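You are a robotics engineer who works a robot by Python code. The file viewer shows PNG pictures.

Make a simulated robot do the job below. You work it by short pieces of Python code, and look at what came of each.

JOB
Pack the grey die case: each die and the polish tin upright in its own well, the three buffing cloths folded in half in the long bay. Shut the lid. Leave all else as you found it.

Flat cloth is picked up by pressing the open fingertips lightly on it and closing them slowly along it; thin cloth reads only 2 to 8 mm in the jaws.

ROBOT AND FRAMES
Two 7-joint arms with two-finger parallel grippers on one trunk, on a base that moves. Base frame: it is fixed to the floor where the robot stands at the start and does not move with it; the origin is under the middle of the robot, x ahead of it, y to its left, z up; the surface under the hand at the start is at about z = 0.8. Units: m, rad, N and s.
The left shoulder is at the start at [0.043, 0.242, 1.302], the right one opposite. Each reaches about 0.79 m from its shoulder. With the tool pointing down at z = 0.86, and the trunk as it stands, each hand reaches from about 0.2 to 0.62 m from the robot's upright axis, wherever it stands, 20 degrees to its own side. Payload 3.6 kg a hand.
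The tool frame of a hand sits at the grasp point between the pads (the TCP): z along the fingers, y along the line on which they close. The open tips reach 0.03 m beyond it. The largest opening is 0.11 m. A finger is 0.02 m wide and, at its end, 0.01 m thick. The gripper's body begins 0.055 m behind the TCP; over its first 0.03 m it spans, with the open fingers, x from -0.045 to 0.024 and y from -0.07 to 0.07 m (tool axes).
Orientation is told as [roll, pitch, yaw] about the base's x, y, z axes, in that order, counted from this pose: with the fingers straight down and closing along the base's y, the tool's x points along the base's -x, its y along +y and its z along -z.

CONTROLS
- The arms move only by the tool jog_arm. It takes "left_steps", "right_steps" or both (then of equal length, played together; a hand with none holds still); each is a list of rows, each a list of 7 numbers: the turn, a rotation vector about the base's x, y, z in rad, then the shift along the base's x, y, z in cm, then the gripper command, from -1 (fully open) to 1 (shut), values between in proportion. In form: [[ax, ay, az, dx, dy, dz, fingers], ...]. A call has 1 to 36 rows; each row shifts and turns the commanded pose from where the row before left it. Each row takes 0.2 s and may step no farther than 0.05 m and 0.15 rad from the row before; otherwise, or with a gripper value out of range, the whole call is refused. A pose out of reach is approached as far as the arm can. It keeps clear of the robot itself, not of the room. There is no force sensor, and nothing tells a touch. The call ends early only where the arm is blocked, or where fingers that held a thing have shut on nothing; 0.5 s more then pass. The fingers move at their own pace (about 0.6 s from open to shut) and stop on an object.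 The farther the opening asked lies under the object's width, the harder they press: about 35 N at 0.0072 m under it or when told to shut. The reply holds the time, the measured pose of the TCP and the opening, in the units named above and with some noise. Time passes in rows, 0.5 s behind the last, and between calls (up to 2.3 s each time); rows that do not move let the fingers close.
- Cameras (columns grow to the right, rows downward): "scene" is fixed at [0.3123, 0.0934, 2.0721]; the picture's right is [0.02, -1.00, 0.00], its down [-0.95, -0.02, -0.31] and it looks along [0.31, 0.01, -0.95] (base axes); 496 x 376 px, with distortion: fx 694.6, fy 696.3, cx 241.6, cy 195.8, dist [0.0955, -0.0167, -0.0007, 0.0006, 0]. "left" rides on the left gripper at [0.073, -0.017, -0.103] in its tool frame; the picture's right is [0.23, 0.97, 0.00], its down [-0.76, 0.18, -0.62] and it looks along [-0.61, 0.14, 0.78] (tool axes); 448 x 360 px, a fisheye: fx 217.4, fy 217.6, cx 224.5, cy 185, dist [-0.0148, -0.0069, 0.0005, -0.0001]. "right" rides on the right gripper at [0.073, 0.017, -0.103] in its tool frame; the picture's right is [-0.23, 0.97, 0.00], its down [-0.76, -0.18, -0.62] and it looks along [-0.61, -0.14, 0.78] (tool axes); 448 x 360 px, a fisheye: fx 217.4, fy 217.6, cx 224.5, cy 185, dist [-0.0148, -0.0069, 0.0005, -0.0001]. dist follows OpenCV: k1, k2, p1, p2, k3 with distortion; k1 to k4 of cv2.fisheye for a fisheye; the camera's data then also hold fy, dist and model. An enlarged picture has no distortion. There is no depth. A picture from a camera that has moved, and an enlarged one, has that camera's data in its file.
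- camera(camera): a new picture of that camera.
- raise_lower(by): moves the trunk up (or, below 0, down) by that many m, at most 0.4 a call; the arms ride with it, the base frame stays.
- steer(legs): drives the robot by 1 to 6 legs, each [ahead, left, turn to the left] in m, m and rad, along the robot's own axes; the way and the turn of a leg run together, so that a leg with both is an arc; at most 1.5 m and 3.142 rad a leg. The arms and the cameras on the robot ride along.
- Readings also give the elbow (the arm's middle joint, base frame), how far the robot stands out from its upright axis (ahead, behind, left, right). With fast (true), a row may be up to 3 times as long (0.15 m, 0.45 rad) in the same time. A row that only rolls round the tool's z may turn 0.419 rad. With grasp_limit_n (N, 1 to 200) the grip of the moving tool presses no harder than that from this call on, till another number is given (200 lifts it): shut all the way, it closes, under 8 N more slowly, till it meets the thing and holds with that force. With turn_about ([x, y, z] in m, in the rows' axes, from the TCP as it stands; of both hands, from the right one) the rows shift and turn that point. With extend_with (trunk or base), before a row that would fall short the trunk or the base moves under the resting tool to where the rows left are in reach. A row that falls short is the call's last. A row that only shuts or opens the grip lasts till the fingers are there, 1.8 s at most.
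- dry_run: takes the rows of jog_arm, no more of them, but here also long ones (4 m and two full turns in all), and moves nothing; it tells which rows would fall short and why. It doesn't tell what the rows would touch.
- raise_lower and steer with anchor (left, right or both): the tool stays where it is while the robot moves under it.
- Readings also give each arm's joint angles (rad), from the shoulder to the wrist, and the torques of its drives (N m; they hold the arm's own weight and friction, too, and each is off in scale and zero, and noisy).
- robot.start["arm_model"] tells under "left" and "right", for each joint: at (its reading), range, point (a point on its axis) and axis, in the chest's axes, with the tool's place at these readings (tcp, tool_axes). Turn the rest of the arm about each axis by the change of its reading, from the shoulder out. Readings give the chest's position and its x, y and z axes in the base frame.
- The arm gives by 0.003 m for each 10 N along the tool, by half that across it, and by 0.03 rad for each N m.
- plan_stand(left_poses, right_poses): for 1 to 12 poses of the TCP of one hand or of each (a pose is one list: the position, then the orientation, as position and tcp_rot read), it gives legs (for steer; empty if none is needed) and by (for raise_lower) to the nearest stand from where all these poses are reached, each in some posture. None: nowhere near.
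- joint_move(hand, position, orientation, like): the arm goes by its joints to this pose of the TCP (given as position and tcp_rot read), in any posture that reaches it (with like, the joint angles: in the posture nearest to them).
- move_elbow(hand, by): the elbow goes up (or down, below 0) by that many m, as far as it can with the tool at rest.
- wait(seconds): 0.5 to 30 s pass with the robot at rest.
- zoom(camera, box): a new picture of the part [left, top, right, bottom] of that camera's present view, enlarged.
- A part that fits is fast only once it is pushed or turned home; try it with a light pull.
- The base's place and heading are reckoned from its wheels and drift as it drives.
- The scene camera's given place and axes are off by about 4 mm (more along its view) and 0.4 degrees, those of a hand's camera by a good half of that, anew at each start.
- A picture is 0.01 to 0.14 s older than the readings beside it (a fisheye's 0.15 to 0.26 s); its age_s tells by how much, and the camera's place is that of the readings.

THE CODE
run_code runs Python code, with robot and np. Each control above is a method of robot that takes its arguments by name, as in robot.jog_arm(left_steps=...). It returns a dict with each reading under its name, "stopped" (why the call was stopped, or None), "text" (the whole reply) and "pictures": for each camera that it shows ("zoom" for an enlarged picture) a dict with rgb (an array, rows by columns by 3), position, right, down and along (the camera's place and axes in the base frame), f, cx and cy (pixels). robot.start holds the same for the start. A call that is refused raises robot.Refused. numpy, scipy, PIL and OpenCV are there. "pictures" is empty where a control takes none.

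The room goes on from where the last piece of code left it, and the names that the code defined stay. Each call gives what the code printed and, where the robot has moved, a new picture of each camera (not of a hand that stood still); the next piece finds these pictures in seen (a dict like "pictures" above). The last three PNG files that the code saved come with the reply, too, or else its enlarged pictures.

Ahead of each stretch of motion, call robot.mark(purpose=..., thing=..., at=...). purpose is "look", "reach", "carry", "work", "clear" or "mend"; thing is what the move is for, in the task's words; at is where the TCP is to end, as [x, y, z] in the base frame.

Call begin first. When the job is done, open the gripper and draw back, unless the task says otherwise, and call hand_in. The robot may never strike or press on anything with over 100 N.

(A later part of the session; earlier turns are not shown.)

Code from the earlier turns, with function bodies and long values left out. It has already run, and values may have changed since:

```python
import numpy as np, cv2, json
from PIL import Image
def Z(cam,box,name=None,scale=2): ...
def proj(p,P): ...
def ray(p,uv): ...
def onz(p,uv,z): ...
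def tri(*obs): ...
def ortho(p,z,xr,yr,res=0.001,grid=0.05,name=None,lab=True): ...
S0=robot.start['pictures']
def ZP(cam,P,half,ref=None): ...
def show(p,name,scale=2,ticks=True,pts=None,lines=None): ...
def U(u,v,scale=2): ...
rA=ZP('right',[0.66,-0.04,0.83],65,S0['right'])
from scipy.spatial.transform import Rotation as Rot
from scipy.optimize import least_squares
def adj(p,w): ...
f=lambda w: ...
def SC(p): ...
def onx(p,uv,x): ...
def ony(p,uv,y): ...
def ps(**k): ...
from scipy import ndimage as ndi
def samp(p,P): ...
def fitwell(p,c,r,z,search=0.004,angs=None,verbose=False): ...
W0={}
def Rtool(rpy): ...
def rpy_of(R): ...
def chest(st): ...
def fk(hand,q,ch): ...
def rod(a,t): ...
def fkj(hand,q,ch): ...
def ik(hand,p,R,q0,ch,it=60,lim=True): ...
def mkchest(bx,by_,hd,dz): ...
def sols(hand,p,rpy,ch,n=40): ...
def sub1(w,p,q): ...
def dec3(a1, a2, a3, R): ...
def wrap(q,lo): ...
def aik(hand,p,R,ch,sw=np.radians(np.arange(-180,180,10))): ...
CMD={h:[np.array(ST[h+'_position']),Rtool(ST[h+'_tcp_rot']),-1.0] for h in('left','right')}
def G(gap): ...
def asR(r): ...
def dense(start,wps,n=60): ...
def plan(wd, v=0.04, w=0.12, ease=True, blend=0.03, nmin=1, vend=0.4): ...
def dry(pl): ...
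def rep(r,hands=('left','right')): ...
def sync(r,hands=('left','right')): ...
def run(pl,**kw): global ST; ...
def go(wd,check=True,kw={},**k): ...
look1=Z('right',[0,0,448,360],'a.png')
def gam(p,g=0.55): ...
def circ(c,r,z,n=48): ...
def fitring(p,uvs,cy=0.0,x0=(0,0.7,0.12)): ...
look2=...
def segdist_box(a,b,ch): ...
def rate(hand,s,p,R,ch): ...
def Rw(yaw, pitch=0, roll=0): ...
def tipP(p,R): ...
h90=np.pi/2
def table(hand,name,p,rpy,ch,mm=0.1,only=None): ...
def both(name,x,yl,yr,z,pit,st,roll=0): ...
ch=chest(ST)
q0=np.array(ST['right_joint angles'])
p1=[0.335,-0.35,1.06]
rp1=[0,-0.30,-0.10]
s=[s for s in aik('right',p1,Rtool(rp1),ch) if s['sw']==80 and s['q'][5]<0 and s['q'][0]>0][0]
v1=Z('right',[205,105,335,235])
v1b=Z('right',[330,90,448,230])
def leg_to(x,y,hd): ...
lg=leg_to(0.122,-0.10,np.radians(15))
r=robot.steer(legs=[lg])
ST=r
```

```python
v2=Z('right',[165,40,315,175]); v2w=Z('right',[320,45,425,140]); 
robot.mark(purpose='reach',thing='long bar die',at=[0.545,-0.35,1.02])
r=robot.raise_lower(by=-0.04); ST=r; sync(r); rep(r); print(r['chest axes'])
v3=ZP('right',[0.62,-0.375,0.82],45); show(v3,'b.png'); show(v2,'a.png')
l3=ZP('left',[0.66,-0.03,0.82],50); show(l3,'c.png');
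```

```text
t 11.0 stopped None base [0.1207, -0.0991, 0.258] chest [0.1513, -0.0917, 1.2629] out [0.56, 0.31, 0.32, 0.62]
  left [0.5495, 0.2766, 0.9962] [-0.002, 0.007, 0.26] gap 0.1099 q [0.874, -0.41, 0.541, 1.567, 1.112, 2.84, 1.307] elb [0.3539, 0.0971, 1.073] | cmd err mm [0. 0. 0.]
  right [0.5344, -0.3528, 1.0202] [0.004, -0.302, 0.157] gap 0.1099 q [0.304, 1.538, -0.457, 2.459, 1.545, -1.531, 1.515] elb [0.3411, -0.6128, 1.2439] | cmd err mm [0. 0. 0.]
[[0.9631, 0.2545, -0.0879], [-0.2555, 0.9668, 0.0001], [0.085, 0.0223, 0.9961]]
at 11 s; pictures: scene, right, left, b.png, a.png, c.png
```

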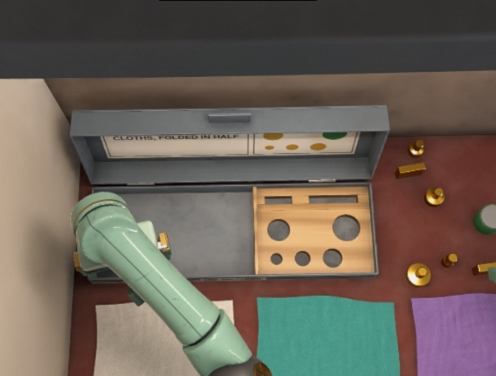

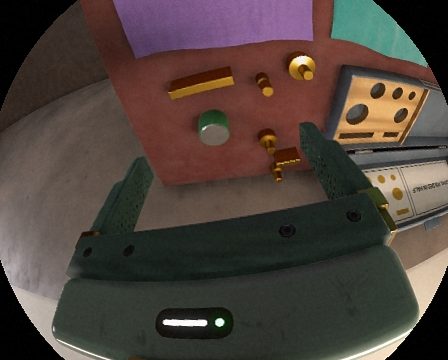

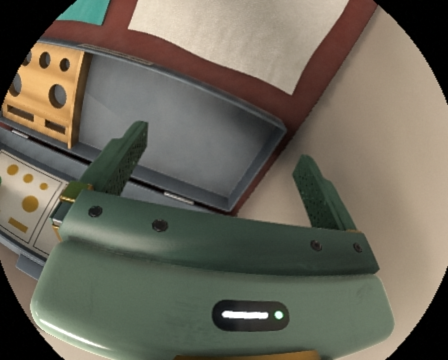

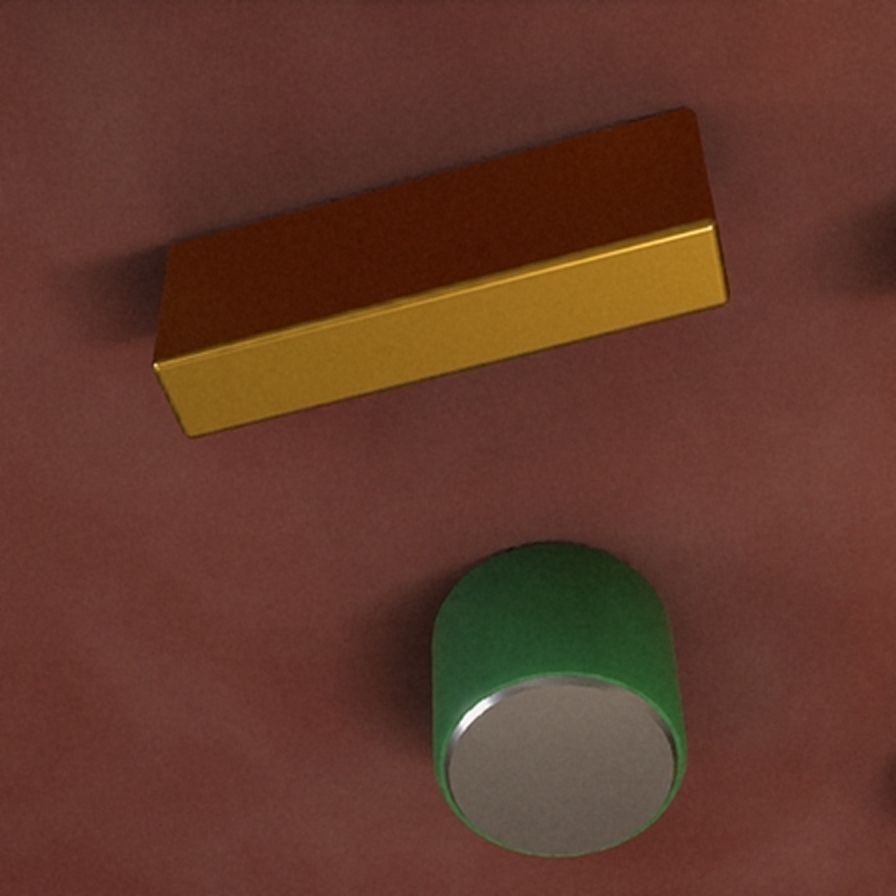

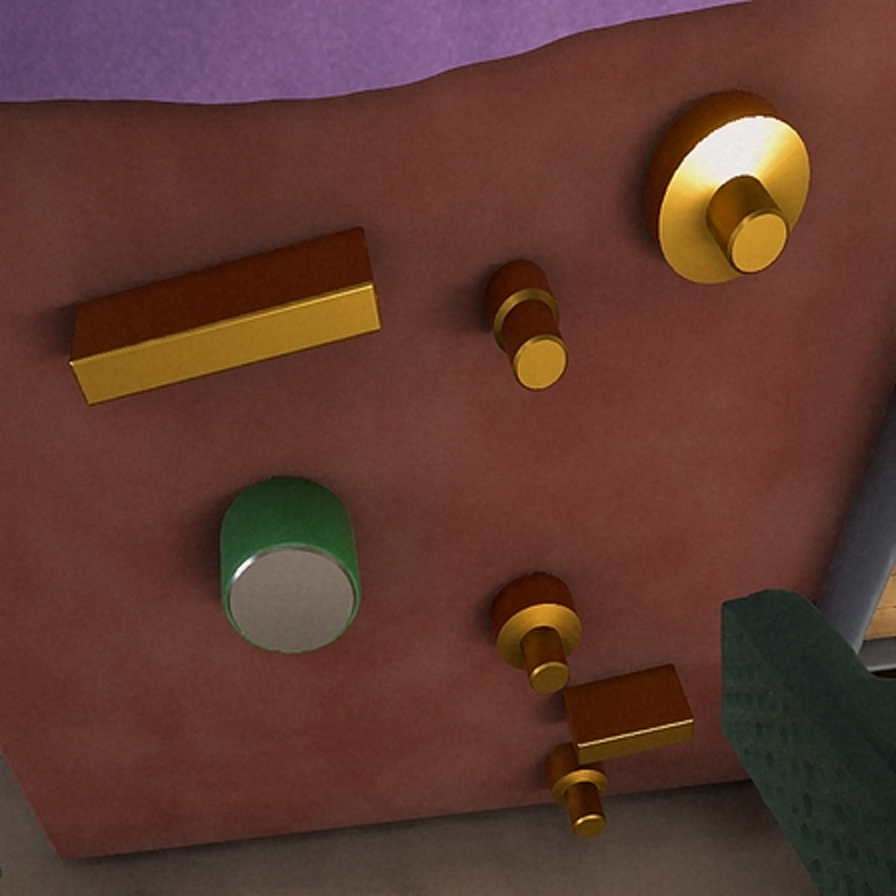

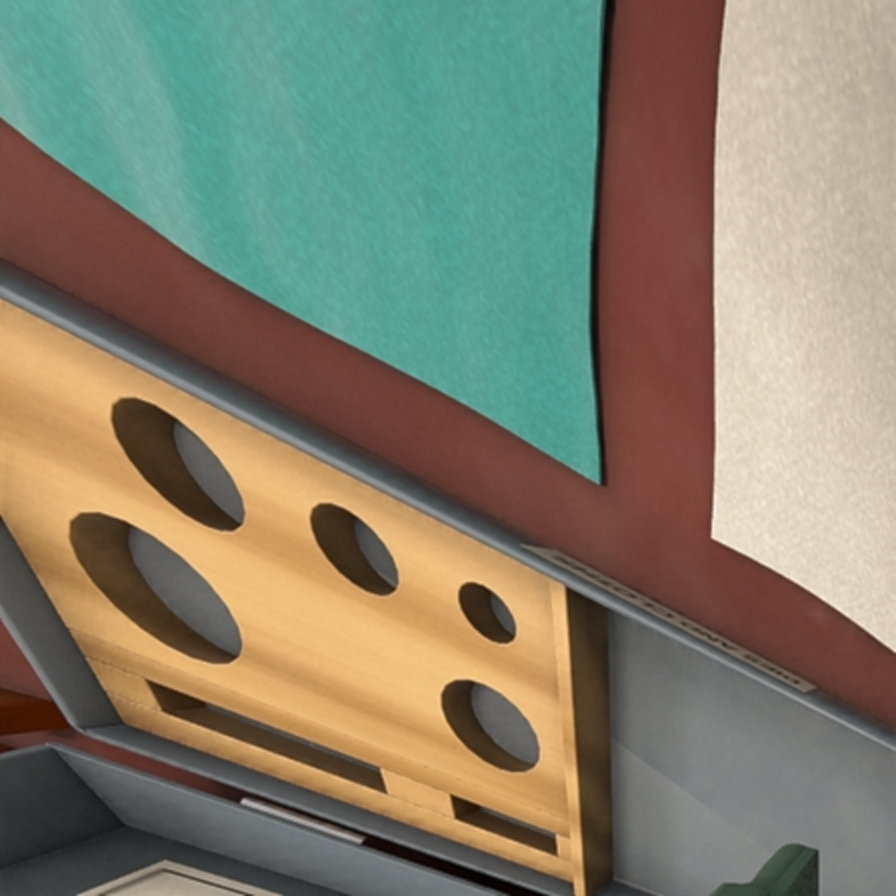

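```python
def seg(a,b,n=14,m=0.08):
    t=np.linspace(m,1-m,n)[:,None]; a=np.array(a,float);b=np.array(b,float); P=a+(b-a)*t; return P,np.tile((b-a)/np.linalg.norm(b-a),(n,1))
def arc(c,r,a0=0,a1=360,n=48,R=np.eye(3)):
    a=np.radians(a0+(a1-a0)*(np.arange(n)+.5)/n)
    return np.array(c)+r*np.stack([np.cos(a),np.sin(a),0*a],1)@R.T, np.stack([-np.sin(a),np.cos(a),0*a],1)@R.T
def cat(L): return np.vstack([l[0] for l in L]),np.vstack([l[1] for l in L])
def edges(p,P,T,rng_px,thr=4.0):
    uv=proj(p,P); t=proj(p,P+T*1e-4)-uv; t/=np.linalg.norm(t,axis=1)[:,None]; nrm=np.stack([-t[:,1],t[:,0]],1)
    s=np.arange(-rng_px-1.5,rng_px+1.51,0.25); im=np.sqrt(p['rgb'].astype(float)*128)
    prof=0
    for k in(-1.5,0,1.5):
        q=uv[:,None]+nrm[:,None]*s[None,:,None]+t[:,None]*k
        prof=prof+np.stack([ndi.map_coordinates(im[...,c],[q[...,1],q[...,0]],order=1,mode='nearest') for c in range(3)],-1)/3
    g=np.linalg.norm(ndi.gaussian_filter1d(prof,2.5,axis=1,order=1),axis=-1)*4
    gw=g*np.exp(-0.5*(s/(rng_px*1.2))**2); gw[:,:6]=0;gw[:,-6:]=0
    i=gw.argmax(1); k=np.arange(len(i)); a,b,c=g[k,i-1],g[k,i],g[k,i+1]
    off=s[i]+0.25*np.clip((a-c)/(2*(a-2*b+c)-1e-9),-1,1)
    H,W=p['rgb'].shape[:2]; ok=(b>thr)&(b>=a)&(b>=c)&(uv[:,0]>3)&(uv[:,1]>3)&(uv[:,0]<W-4)&(uv[:,1]<H-4)
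    return uv+nrm*off[:,None],nrm,ok
def fit(model,x0,views,free=None,rngs=(10,6,3,2),prior=None,thr=4.0,mask=None):
    x=np.array(x0,float); free=list(range(len(x))) if free is None else free
    for rp in rngs:
        E=[]
        for p in views:
            P,T=model(x,p); e,n,ok=edges(p,P,T,rp,thr)
            if mask: ok&=mask(p,P)
            E.append((e,n,ok))
        def f(v):
            y=x.copy(); y[free]=v
            o=[(((proj(p,model(y,p)[0])-e)*n).sum(1))[ok] for p,(e,n,ok) in zip(views,E)]
            if prior: o.append(prior(y))
            return np.concatenate(o)
        s=least_squares(f,x[free],loss='cauchy',f_scale=max(0.4,rp/5),x_scale=1e-3); x[free]=s.x
    inl=np.abs(s.fun)<1
    return x,dict(n=len(s.fun),inl=int(inl.sum()),rms=round(float(np.sqrt(np.mean(s.fun[inl]**2))),2))
def over(p,P,name,g=0.8,scale=2):
    im=show(gam(p,g),None,scale); uv=(proj(p,P)+0.5)*scale-0.5
    for u in uv:
        if np.all(np.abs(u)<5000): cv2.circle(im,(int(round(u[0]*8)),int(round(u[1]*8))),10,(0,255,255),-1,cv2.LINE_AA,3)
    if name: Image.fromarray(im).save(name)
    return im
def Rz(a): return rod(np.array([0,0,1.]),a)
def barM(x,p):  # cx,cy,zb,yaw,L,W,H,tiltx,tilty
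    R=Rz(x[3])@Rot.from_rotvec([x[7],x[8],0]).as_matrix(); c=np.array(x[:3]); L,W,H=x[4:7]
    V=lambda a,b,h: c+R@np.array([a*W/2,b*L/2,h*H])
    return cat([seg(V(-1,-1,0),V(-1,1,0),24),seg(V(1,-1,1),V(1,1,1),24),seg(V(-1,-1,1),V(1,-1,1),6,.2),seg(V(-1,1,1),V(1,1,1),6,.2),seg(V(-1,-1,0),V(-1,-1,1),8,.15),seg(V(-1,1,0),V(-1,1,1),8,.15),seg(V(-1,-1,1),V(-1,1,1),16)])
a=onz(v3,U(153,364),0.83);b=onz(v3,U(715,221),0.83);c=onz(v3,U(730,301),0.83);d=onz(v3,U(188,438),0.83)
print(a,b,c,d,np.linalg.norm(a-b),np.linalg.norm(b-c),onz(v3,U(171,243),0.8),onz(v3,U(694,106),0.8))
cc=(a+b+c+d)/4; yw=np.arctan2(-(b-a)[0],(b-a)[1])
for vs,fr in [([v3],[0,1,3,4,5,6]),([v2],[0,1,3,4,5,6]),([v3,v2],[0,1,2,3,4,5,6]),([v1],[0,1,3,4,5,6])]:
    xb,inf=fit(barM,[cc[0],cc[1],0.8,yw,0.09,0.014,0.03,0,0],vs,fr); print(xb,inf)
    if len(vs)==2: LB=xb
over(v3,barM(LB,v3)[0],'a.png');
```

```text
[ 0.5827 -0.4207  0.83  ] [ 0.5692 -0.331   0.83  ] [ 0.5818 -0.329   0.83  ] [ 0.5958 -0.4188  0.83  ] 0.09073776018956088 0.012763885557969824 [ 0.5793 -0.4194  0.8   ] [ 0.5662 -0.3315  0.8   ]
[ 0.5795 -0.3745  0.8     0.1523  0.0891  0.0132  0.0343  0.      0.    ] {'n': 67, 'inl': 63, 'rms': 0.18}
[ 0.5789 -0.3742  0.8     0.1526  0.0891  0.013   0.0348  0.      0.    ] {'n': 86, 'inl': 84, 'rms': 0.22}
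[ 0.5756 -0.3739  0.8079  0.1527  0.0867  0.0128  0.0336  0.      0.    ] {'n': 153, 'inl': 146, 'rms': 0.23}
[ 0.5735 -0.3721  0.8     0.1545  0.0879 -0.      0.0346  0.      0.    ] {'n': 76, 'inl': 67, 'rms': 0.13}
at 11 s; pictures: a.png
```

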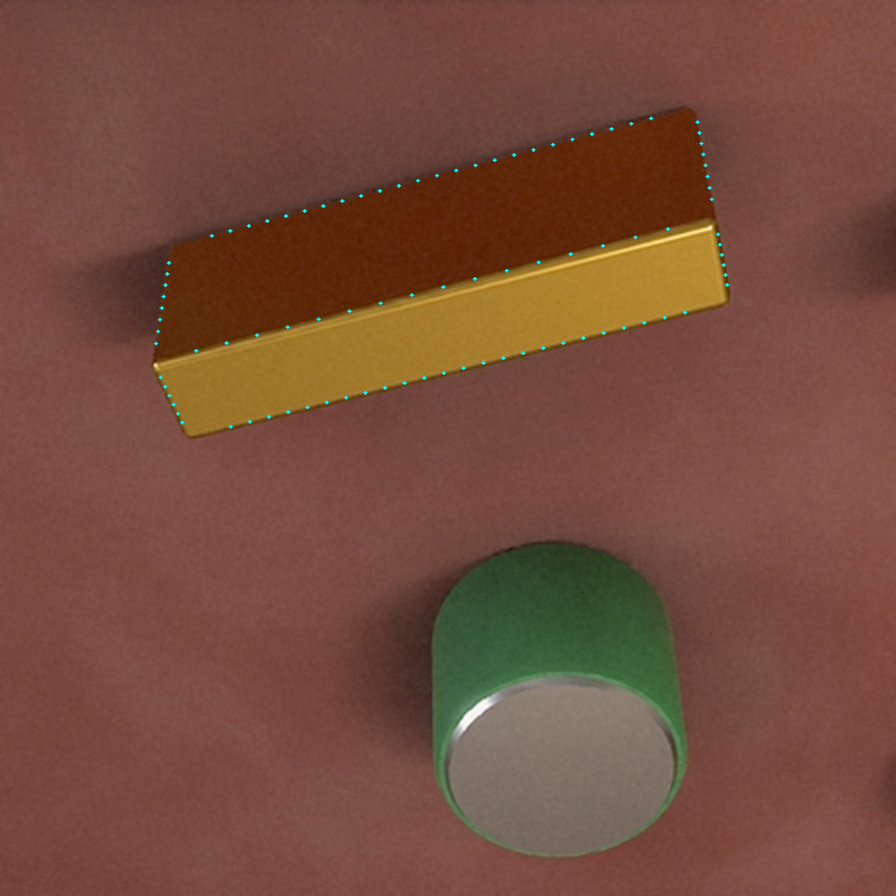

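```python
R=Rtool([0,-0.3,0.152]); tip=np.array([0.579+0.002,-0.3745,0.821]); pg=tipP(tip,R); ph=pg-R[:,2]*0.04
robot.mark(purpose='reach',thing='long bar die',at=pg.round(4).tolist())
r=go({'right':[(ph,R,-1)]})
v4=ZP('right',[0.579,-0.3745,0.82],70)
xb,inf=fit(barM,[0.579,-0.3745,0.8,0.152,0.089,0.013,0.035,0,0],[v4],[0,1,3,4,5,6],rngs=(16,10,6,3,2)); print(xb,inf)
xb2,inf=fit(barM,xb,[v4,v3,v2],[0,1,2,3,4,5,6]); print(xb2,inf)
over(v4,barM(xb,v4)[0],'a.png');
```

```text
t 12.6 stopped None base [0.1207, -0.099, 0.258] chest [0.1517, -0.0915, 1.2629] out [0.56, 0.31, 0.32, 0.61]
  right [0.5603, -0.3771, 0.8868] [-0.004, -0.297, 0.154] gap 0.1099 q [0.141, 1.307, -0.606, 2.14, 1.143, -1.292, 1.299] elb [0.3359, -0.6001, 1.165] | cmd err mm [-0.3  0.5 -1.1]
[ 0.5811 -0.3732  0.8     0.1544  0.0898  0.0137  0.0341  0.      0.    ] {'n': 72, 'inl': 69, 'rms': 0.2}
[ 0.577  -0.374   0.8052  0.152   0.088   0.0131  0.0334  0.      0.    ] {'n': 203, 'inl': 198, 'rms': 0.34}
at 13 s; pictures: scene, right, a.png
```

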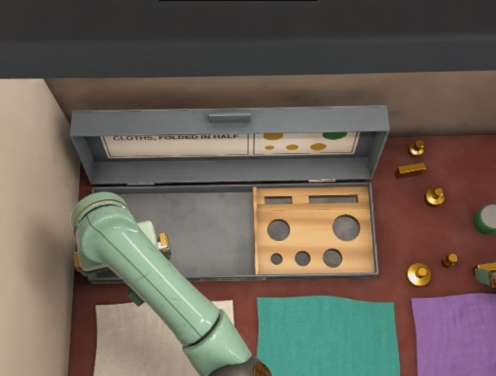

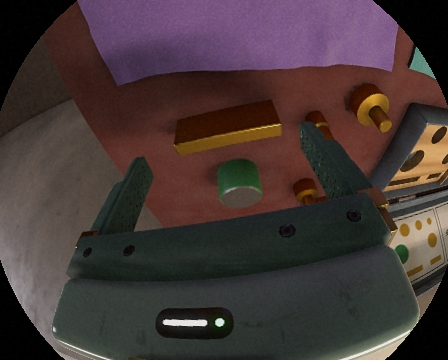

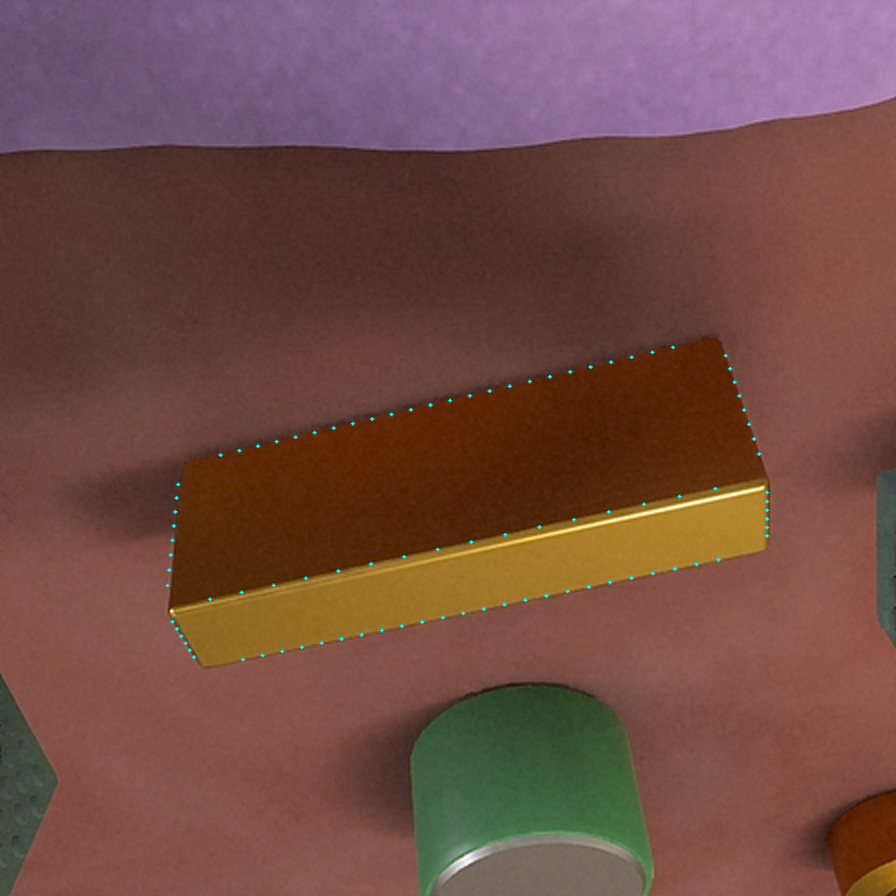

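```python
MOUNT={'right':(np.array([0.073,0.017,-0.103]),),'left':(np.array([0.073,-0.017,-0.103]),)}
def camR(p): return np.array([p['right'],p['down'],p['along']]).T
# nominal mount from the start readings
for h in('left','right'):
    Rt=Rtool(robot.start[h+'_tcp_rot']); p=S0[h]; print(h,Rt.T@(p['position']-robot.start[h+'_position']),'\n',(Rt.T@camR(p)).T)
Rt=Rtool(ST['right_tcp_rot']); print(Rt.T@(v4['position']-ST['right_position']),'\n',(Rt.T@camR(v4)).T)
def padlines(st,h,gap=None):
    Rt=Rtool(st[h+'_tcp_rot']);c=np.array(st[h+'_position']); g=(gap if gap is not None else st[h+'_finger_gap'])/2
    return [np.array([[.01,s*g,-.02],[.01,s*g,.03],[-.01,s*g,.03],[-.01,s*g,-.02]])@Rt.T+c for s in(1,-1)]
fa=Z('right',[100,140,180,220]); fb=Z('right',[280,105,360,185])
A=show(gam(fa,0.6),None,lines=padlines(ST,'right')); B=show(gam(fb,0.6),None,lines=padlines(ST,'right'))
Image.fromarray(A).save('a.png');Image.fromarray(B).save('b.png')
```

```text
left [ 0.0735 -0.0168 -0.1029] 
 [[ 0.225   0.9744 -0.0005]
 [-0.7611  0.1754 -0.6245]
 [-0.6083  0.1411  0.7811]]
right [ 0.0732  0.0166 -0.1032] 
 [[-0.2272  0.9738 -0.0013]
 [-0.761  -0.1783 -0.6238]
 [-0.6078 -0.1406  0.7816]]
[ 0.0733  0.0168 -0.1032] 
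 [[-0.2296  0.9733 -0.0008]
 [-0.7612 -0.1801 -0.623 ]
 [-0.6066 -0.1424  0.7822]]
at 13 s; pictures: a.png, b.png
```

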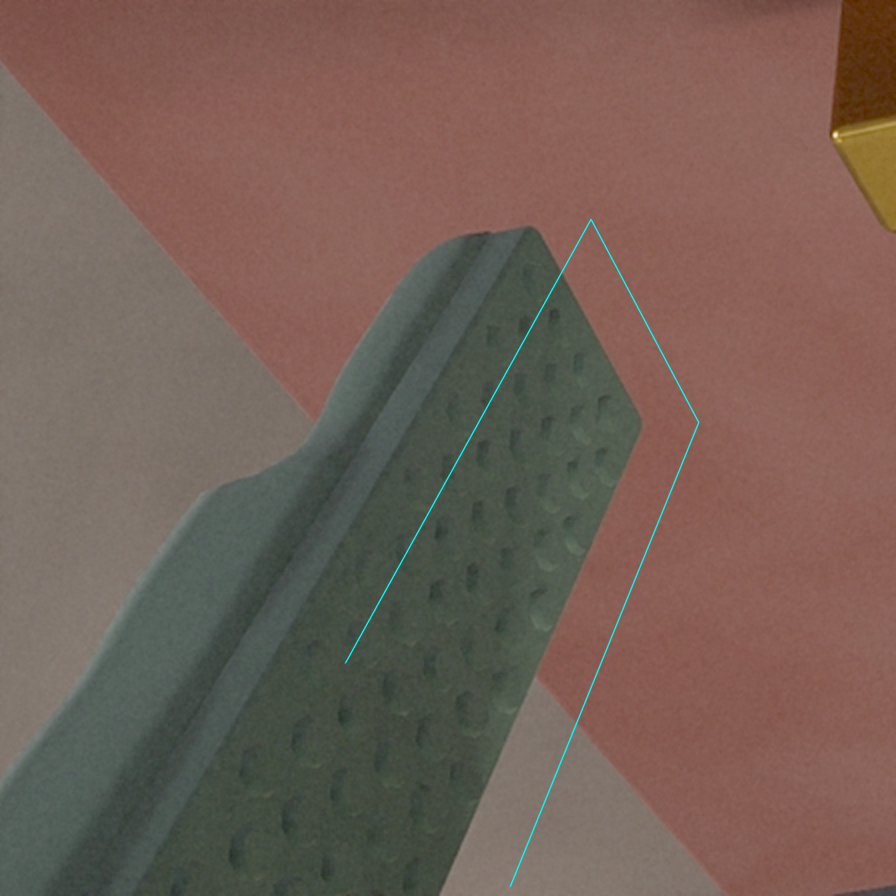

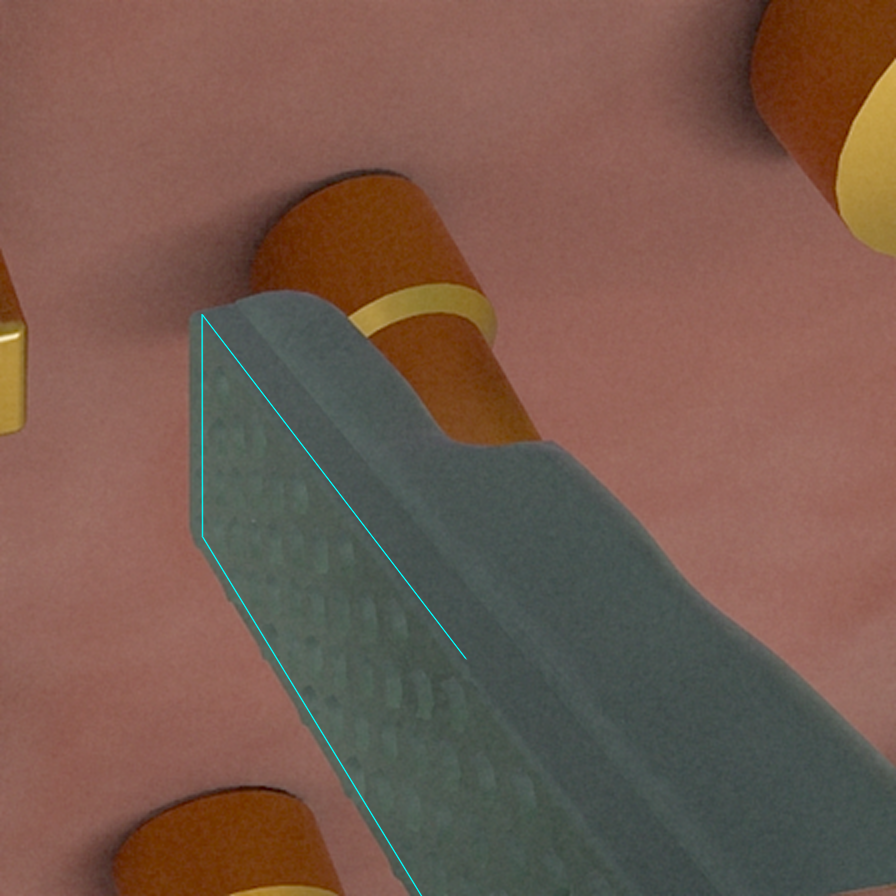

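```python
for i in range(3):
    r=robot.camera(camera='right'); p=r['pictures']['right']; print(list(r.keys())[:8],r.get('right_position'),r.get('right_tcp_rot'),p['position'],p['along'],p['right'])
def mean_mount(pairs):
    ts=[];Rs=[]
    for p,pos,rpy in pairs:
        Rt=Rtool(rpy); ts.append(Rt.T@(p['position']-np.array(pos))); Rs.append(Rt.T@camR(p))
    return np.mean(ts,0),Rot.from_matrix(Rs).mean().as_matrix()
NOM={}
tr,Rr=mean_mount([(S0['right'],robot.start['right_position'],robot.start['right_tcp_rot']),(v4,ST['right_position'],ST['right_tcp_rot']),(v3,[0.5344,-0.3528,1.0202],[0.004,-0.302,0.157]),(v2,[0.5334,-0.3525,1.0601],[0.002,-0.304,0.159]),(v1,[0.3357,-0.3501,1.0598],[0.004,-0.302,-0.102]),(look1,[0.282,-0.2646,1.0593],[0.351,0.448,0.002]),(look2,[0.1743,-0.3303,1.0009],[0.3,0.447,-0.15])])
print(tr,Rr.T)
NOM['right']=(tr,Rr); M=np.diag([1,-1,1.]); NOM['left']=(M@tr,M@Rr@np.diag([-1,1,1.]))
def toolpose(p,h):   # tool pose implied by the picture's told camera
    t,Rm=NOM[h]; Rt=camR(p)@Rm.T; return p['position']-Rt@t,Rt
CAL={'right':np.zeros(6),'left':np.zeros(6)}
def HC(p,h,cal=None):
    cal=CAL[h] if cal is None else cal; c,Rt=toolpose(p,h); q=dict(p); q['position']=p['position']+Rt@cal[:3]
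    return adj(q,Rt@cal[3:])
def padP(p,h,L,g=0.055):
    c,Rt=toolpose(p,h); return np.array(L)@Rt.T+c
obs=[(fa,[.01,-.055,.03],U(534,224)),(fa,[-.01,-.055,.03],U(644,424)),(fb,[.01,.055,.03],U(190,313)),(fb,[-.01,.055,.03],U(190,539))]
def f(v):
    o=[(proj(HC(p,'right',v[:6]),padP(p,'right',np.array(L)*[1,1+v[6],1]))-np.array(uv))/0.7 for p,L,uv in obs]
    return np.concatenate(o+[v[:3]/0.0025,v[3:6]/0.004,[v[6]/0.003]])
s=least_squares(f,np.zeros(7),x_scale=1e-3); print(s.x,s.fun.round(1))
```

```text
['stopped', 'text', 'taken', 'pictures'] None None [ 0.4586 -0.3755  0.964 ] [ 0.8215 -0.0198 -0.5699] [0.0686 0.9956 0.0642]
['stopped', 'text', 'taken', 'pictures'] None None [ 0.4586 -0.3755  0.964 ] [ 0.8215 -0.0198 -0.5699] [0.0686 0.9956 0.0642]
['stopped', 'text', 'taken', 'pictures'] None None [ 0.4586 -0.3755  0.964 ] [ 0.8215 -0.0198 -0.5699] [0.0686 0.9956 0.0642]
[ 0.0732  0.0168 -0.1032] [[-0.2283  0.9736 -0.0005]
 [-0.761  -0.1788 -0.6236]
 [-0.6072 -0.142   0.7818]]
[-0.0015  0.0021  0.0035  0.0006 -0.0036 -0.003   0.0058] [-0.9 -2.5  1.7  2.6 -0.3 -0.5 -0.3  0.5 -0.6  0.8  1.4  0.2 -0.9 -0.7  1.9]
at 13 s; pictures: none, as the robot has not moved
```

```python
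CAL['right']=s.x[:6].copy()
HR=lambda p:HC(p,'right'); HL=lambda p:HC(p,'left')
xb2,inf=fit(barM,[0.58,-0.372,0.8,0.152,0.089,0.013,0.034,0,0],[HR(v4),HR(v3),HR(v2)],[0,1,2,3,4,5,6],rngs=(20,12,6,3,2)); print(xb2,inf)
for L in(0.088,0.09):
    x0=xb2.copy();x0[4]=L
    xb,inf=fit(barM,x0,[HR(v4)],[0,1,2,3,5,6]); print(xb,inf)
print(toolpose(v4,'right')[0],rpy_of(toolpose(v4,'right')[1]),CMD['right'][0])
```

```text
[ 0.5813 -0.3716  0.8008  0.1561  0.0885  0.0131  0.0337  0.      0.    ] {'n': 194, 'inl': 192, 'rms': 0.29}
[ 0.5812 -0.3707  0.801   0.1574  0.088   0.0134  0.0333  0.      0.    ] {'n': 71, 'inl': 68, 'rms': 0.22}
[ 0.584  -0.3706  0.7972  0.1569  0.09    0.0137  0.0341  0.      0.    ] {'n': 71, 'inl': 68, 'rms': 0.26}
[ 0.5602 -0.3772  0.8868] [-0.0031 -0.2964  0.1526] [ 0.5606 -0.3776  0.8879]
at 13 s; pictures: none, as the robot has not moved
```

```python
names=['w1','w2','w3','w4','wt']
YAW0=np.radians(1.95); O0=np.array([0.645,-0.035])
def loc(c): return Rz(-YAW0)[:2,:2]@(np.array(c[:2])-O0)
lay=np.concatenate([np.r_[loc(W0[n][0]),W0[n][1]] for n in names]+[np.r_[loc([0.702,0.0273]),0.016,0.052],np.r_[loc([0.7056,-0.0766]),0.016,0.092]])
def insP(lay,pose,which=None):
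    R=Rz(pose[3])@Rot.from_rotvec([pose[4],pose[5],0]).as_matrix(); c=np.array(pose[:3]); L=[]
    for i,n in enumerate(names):
        if which is None or n in which: L.append(arc(c+R@[lay[3*i],lay[3*i+1],0],lay[3*i+2],n=48,R=R))
    for j,n in enumerate(['ss','ls']):
        if which is None or n in which:
            x,y,w,l=lay[15+4*j:19+4*j]; V=lambda a,b:c+R@[x+a*w/2,y+b*l/2,0]
            L+=[seg(V(-1,-1),V(-1,1),24),seg(V(1,-1),V(1,1),24),seg(V(-1,-1),V(1,-1),8,.2),seg(V(-1,1),V(1,1),8,.2)]
    return cat(L)
sI=ZP('scene',[0.655,-0.035,0.817],56,S0['scene'])
pose0=np.r_[O0,0.817,YAW0,0,0]
lay,inf=fit(lambda x,p:insP(x,pose0),lay,[SC(sI)],rngs=(4,2,1.5),thr=12); print(inf); print(lay[:15].reshape(5,3)*[1000,1000,2000]); print(lay[15:].reshape(2,4)*1000)
over(SC(sI),insP(lay,pose0)[0],'a.png')
for nm,vs in [('R',[HR(v2w)]),('L',[l3]),('R0',[HR(rA)])]:
    ps_,inf=fit(lambda x,p:insP(lay,x,names),pose0,vs,[0,1,2,3],rngs=(12,8,4,2),thr=12); print(nm,ps_,inf)
    if nm=='R': INS=ps_.copy(); over(vs[0],insP(lay,ps_)[0],'b.png')
    if nm=='L': INSL=ps_.copy(); over(vs[0],insP(lay,ps_)[0],'c.png')
```

```text
{'n': 313, 'inl': 313, 'rms': 0.15}
[[-53.6715  67.3244  22.1962]
 [-53.6197  19.2646  29.1696]
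 [-53.5802 -35.8184  36.1072]
 [  1.3085  61.351   43.0024]
 [  3.3757 -64.8163  51.9152]]
[[ 59.052   60.412   16.6867  52.3768]
 [ 59.1622 -43.728   16.6652  92.3768]]
R [ 0.6449 -0.03    0.8164  0.0372  0.      0.    ] {'n': 229, 'inl': 229, 'rms': 0.16}
L [ 0.6441 -0.034   0.8217  0.0316  0.      0.    ] {'n': 208, 'inl': 208, 'rms': 0.32}
R0 [ 0.6473 -0.033   0.8162  0.0432  0.      0.    ] {'n': 148, 'inl': 148, 'rms': 0.2}
at 13 s; pictures: a.png, b.png, c.png
```

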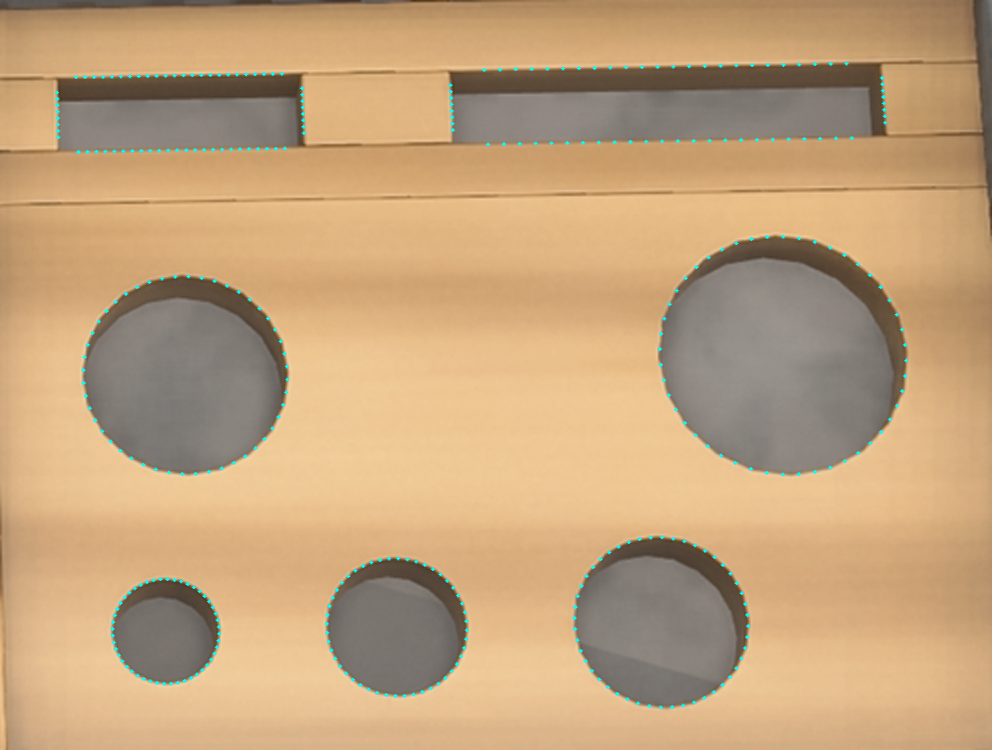

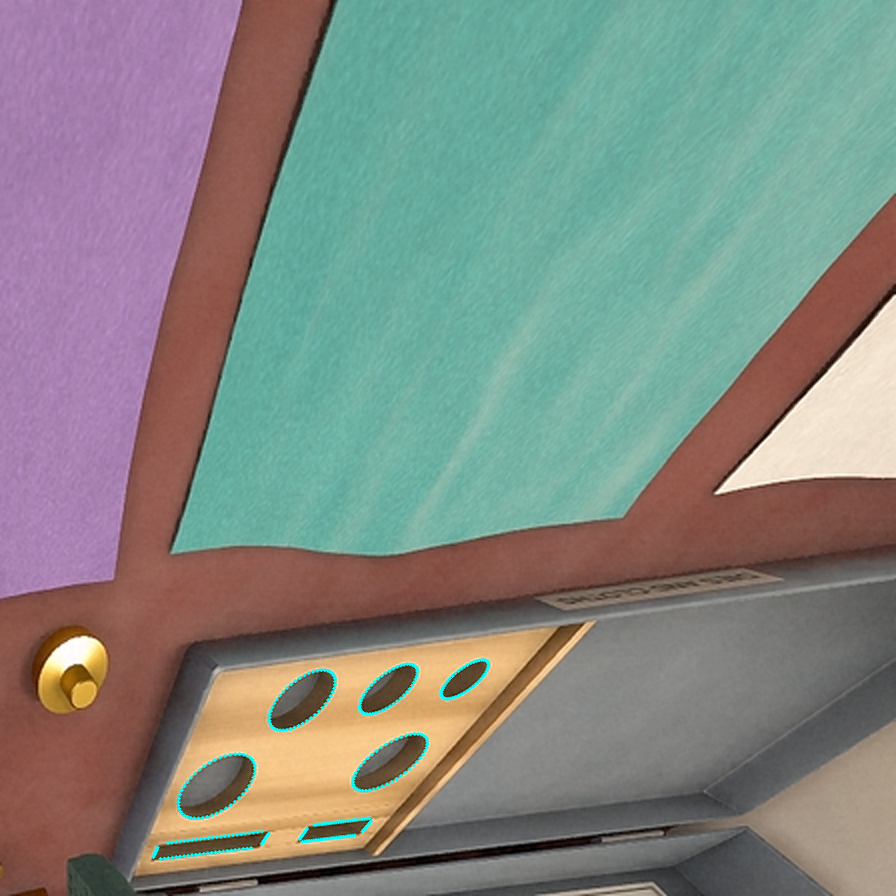

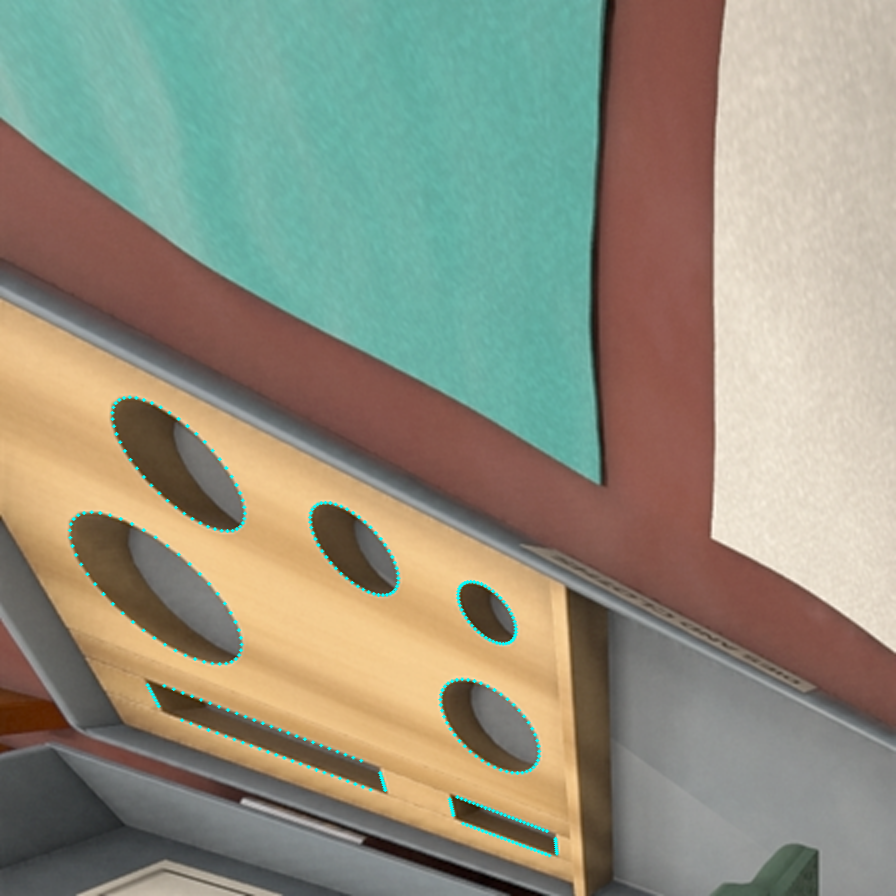

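```python
def grip(hands,g,n=1,**kw):
    global ST
    hands=[hands] if isinstance(hands,str) else hands
    r=robot.jog_arm(**{h+'_steps':[[0,0,0,0,0,0,g]]*n for h in hands},**kw); ST=r
    for h in hands: CMD[h][2]=g
    rep(r,hands); return r
def addrows(pl,gs):
    for h in pl:
        pl[h]['rows']+= [[0,0,0,0,0,0,float(g)] for g in gs]; pl[h]['G']=np.r_[pl[h]['G'],gs]
    return pl
R=Rtool([0.003,-0.303,0.155]); pg=tipP([0.5848,-0.3706,0.8205],R)
pl=addrows(plan({'right':[(pg,R,-1)]},v=0.02),[0.0+G(0.094),1.0])
print(dry(pl)); r=run(pl)
v5=HR(ZP('right',[0.583,-0.3706,0.815],80))
xb,inf=fit(barM,[0.583,-0.3706,0.798,0.157,0.09,0.0137,0.034,0,0],[v5],[0,1,2,3,7,8],rngs=(12,8,4,2)); print(xb,inf)
over(v5,barM(xb,v5)[0],'a.png');
```

```text
every row is in reach
t 15.3 stopped None base [0.1207, -0.0991, 0.258] chest [0.1522, -0.0918, 1.2631] out [0.57, 0.31, 0.32, 0.6]
  right [0.5755, -0.3723, 0.848] [0.005, -0.302, 0.155] gap 0.0895 q [0.143, 1.168, -0.611, 2.0, 1.075, -1.269, 1.199] elb [0.334, -0.583, 1.125] | cmd err mm [-0.5 -0.2 -1.1]
[ 0.5836 -0.3711  0.7983  0.1945  0.09    0.0137  0.034   0.0261  0.0068] {'n': 51, 'inl': 46, 'rms': 0.37}
at 15 s; pictures: scene, right, a.png
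```

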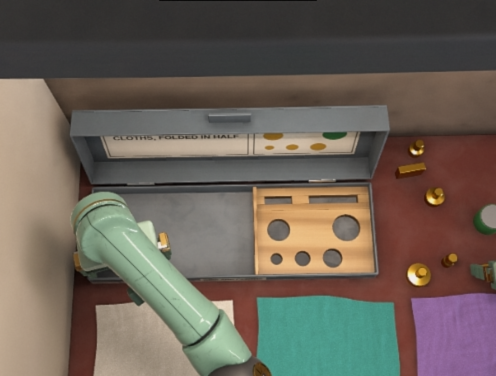

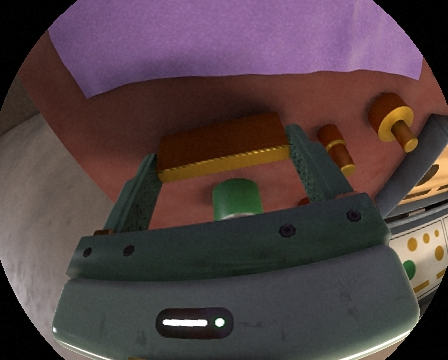

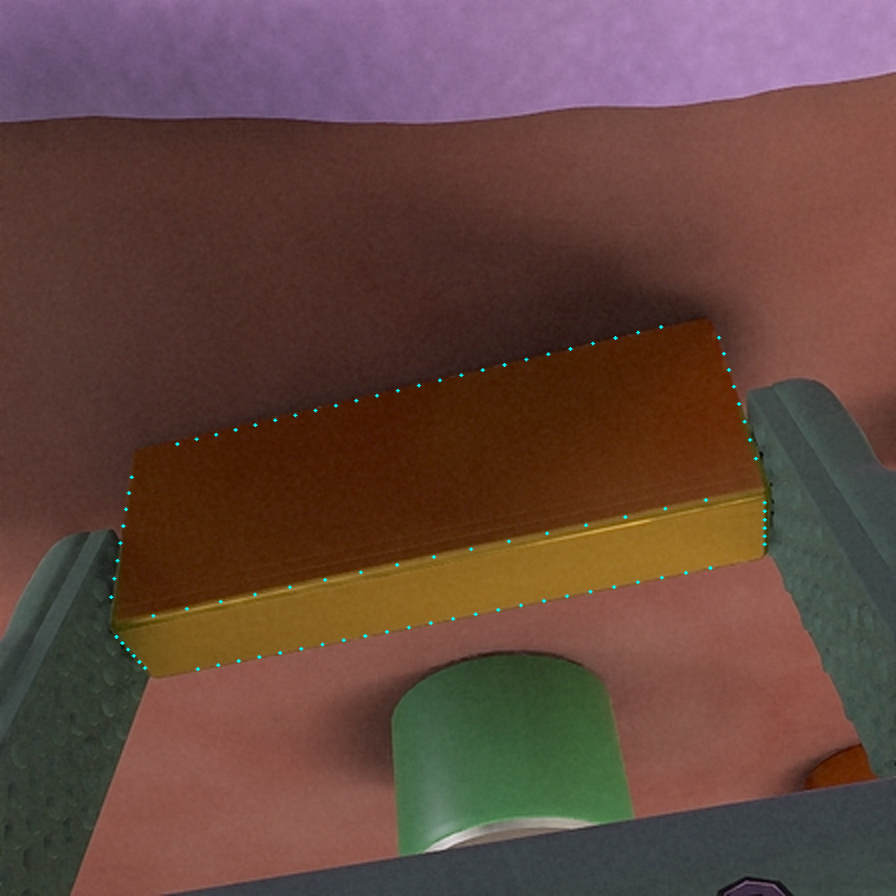

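```python
def ZA(cam,P,half,n=4,h=None):
    ref=robot.camera(camera=cam)['pictures'][cam]
    ps=[ZP(cam,P,half,ref) for i in range(n)]; q=dict(ps[0]); q['rgb']=np.mean([p['rgb'] for p in ps],0).round().astype(np.uint8)
    return {'right':HR,'left':HL,'scene':SC}[cam](q)
v5=ZA('right',[0.583,-0.3706,0.815],80)
xb,inf=fit(barM,[0.583,-0.3706,0.798,0.157,0.09,0.0137,0.034,0,0],[v5],[0,1,2,3],rngs=(8,4,2),thr=2); print(xb,inf)
xq,inf=fit(barM,xb,[v5],[0,1,2,3,7,8],rngs=(3,2),thr=2); print(xq,inf)
def wellpos(n,pose=None):
    pose=INS if pose is None else pose
    l=lay[3*names.index(n):][:2] if n in names else lay[15+4*['ss','ls'].index(n):][:2]
    return np.array(pose[:3])+Rz(pose[3])@Rot.from_rotvec([pose[4],pose[5],0]).as_matrix()@np.r_[l,0]
def carry_pose(obj,dyaw,target):
    # pose of the TCP that brings the held point obj to target after a turn dyaw about z
    return np.array(target)+Rz(dyaw)@(CMD['right'][0]-np.array(obj)), Rz(dyaw)@CMD['right'][1]
tg=wellpos('ls')+[0,0,0.018]; p2,R2=carry_pose(xb[:3],INS[3]-xb[3],tg); p0=CMD['right'][0]
pl=plan({'right':[(p0+[0,0,0.075],None,None),(np.r_[p2[:2],p0[2]+0.075],R2,None),(p2,R2,None)]},v=0.04,blend=0.02)
print(tg,p2,dry(pl)); print((pl['right']['P']-p0+xb[:3]).round(3))
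```

```text
[ 0.5839 -0.3713  0.7982  0.1751  0.09    0.0137  0.034   0.      0.    ] {'n': 57, 'inl': 48, 'rms': 0.4}
[ 0.5835 -0.3711  0.7985  0.2024  0.09    0.0137  0.034   0.0302 -0.0038] {'n': 58, 'inl': 54, 'rms': 0.38}
[ 0.7056 -0.0715  0.8344] [ 0.6977 -0.0712  0.8854] every row is in reach
[[ 0.584 -0.371  0.798]
 [ 0.584 -0.371  0.817]
 [ 0.584 -0.371  0.855]
 [ 0.591 -0.353  0.873]
 [ 0.605 -0.318  0.873]
 [ 0.62  -0.283  0.873]
 [ 0.634 -0.248  0.873]
 [ 0.648 -0.213  0.873]
 [ 0.662 -0.178  0.873]
 [ 0.676 -0.143  0.873]
 [ 0.69  -0.108  0.873]
 [ 0.703 -0.076  0.869]
 [ 0.706 -0.07   0.85 ]
 [ 0.706 -0.07   0.834]]
at 15 s; pictures: scene, 099_zoom.png, 100_zoom.png, 101_zoom.png
```

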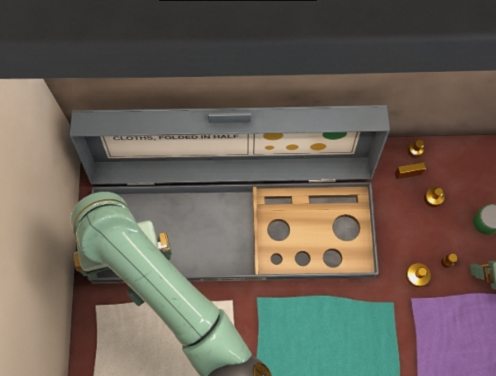

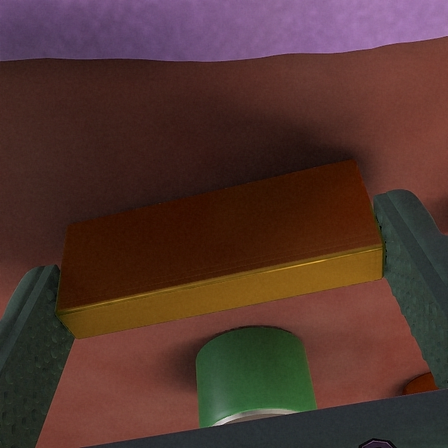

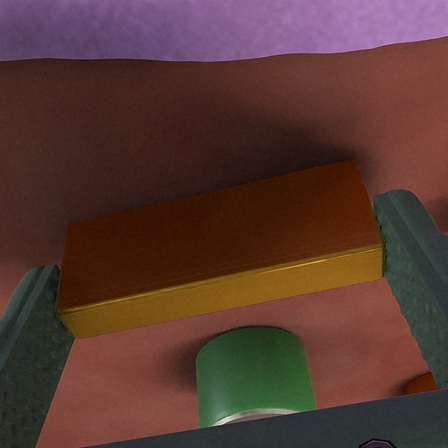

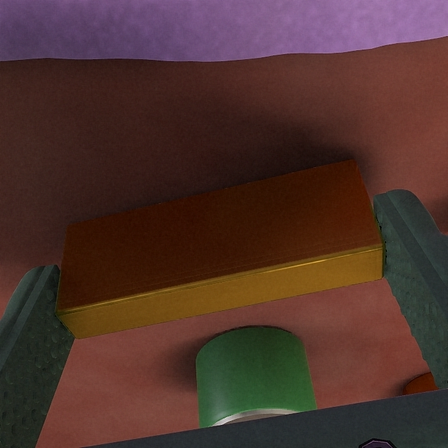

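```python
def ZA(cam,P,half):
    return {'right':HR,'left':HL,'scene':SC}[cam](ZP(cam,P,half))
p2,R2=carry_pose(xb[:3],INS[3]-0.163,tg)
pl=plan({'right':[(p0+[0,0,0.075],None,None),(np.r_[p2[:2],p0[2]+0.075],R2,None),(p2,R2,None)]},v=0.04,blend=0.02)
robot.mark(purpose='carry',thing='long bar die',at=(p2-[0,0,0.031]).round(4).tolist())
r=run(pl)
h1=ZA('right',tg+[-0.015,0,0],85)
pi_,inf=fit(lambda x,p:insP(lay,x,['w3','wt','ls','w2']),INS,[h1],[0,1,2,3],rngs=(20,12,6,3,2),thr=8); print('insert',pi_,inf)
xh,inf=fit(barM,np.r_[tg,INS[3],0.09,0.0137,0.034,0,0],[h1],[0,1,2,3],rngs=(14,8,4,2),thr=2); print('bar',xh,inf)
over(h1,np.vstack([barM(xh,h1)[0],insP(lay,pi_)[0]]),'a.png')
hl=ZA('left',tg,25); show(gam(hl,0.8),'b.png');
```

```text
t 18.8 stopped None base [0.1207, -0.099, 0.258] chest [0.1523, -0.0913, 1.2631] out [0.6, 0.31, 0.32, 0.37]
  right [0.6974, -0.0711, 0.8848] [0.003, -0.304, 0.033] gap 0.0895 q [0.89, 0.237, -0.932, 1.29, 1.061, -1.81, 1.548] elb [0.4708, -0.3093, 1.0602] | cmd err mm [-0.3  0.2 -0.6]
insert [ 0.6484 -0.0322  0.8203  0.0328  0.      0.    ] {'n': 69, 'inl': 68, 'rms': 0.4}
bar [ 0.7064 -0.0716  0.8349  0.0518  0.09    0.0137  0.034   0.      0.    ] {'n': 61, 'inl': 54, 'rms': 0.44}
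at 19 s; pictures: scene, right, a.png, b.png
```

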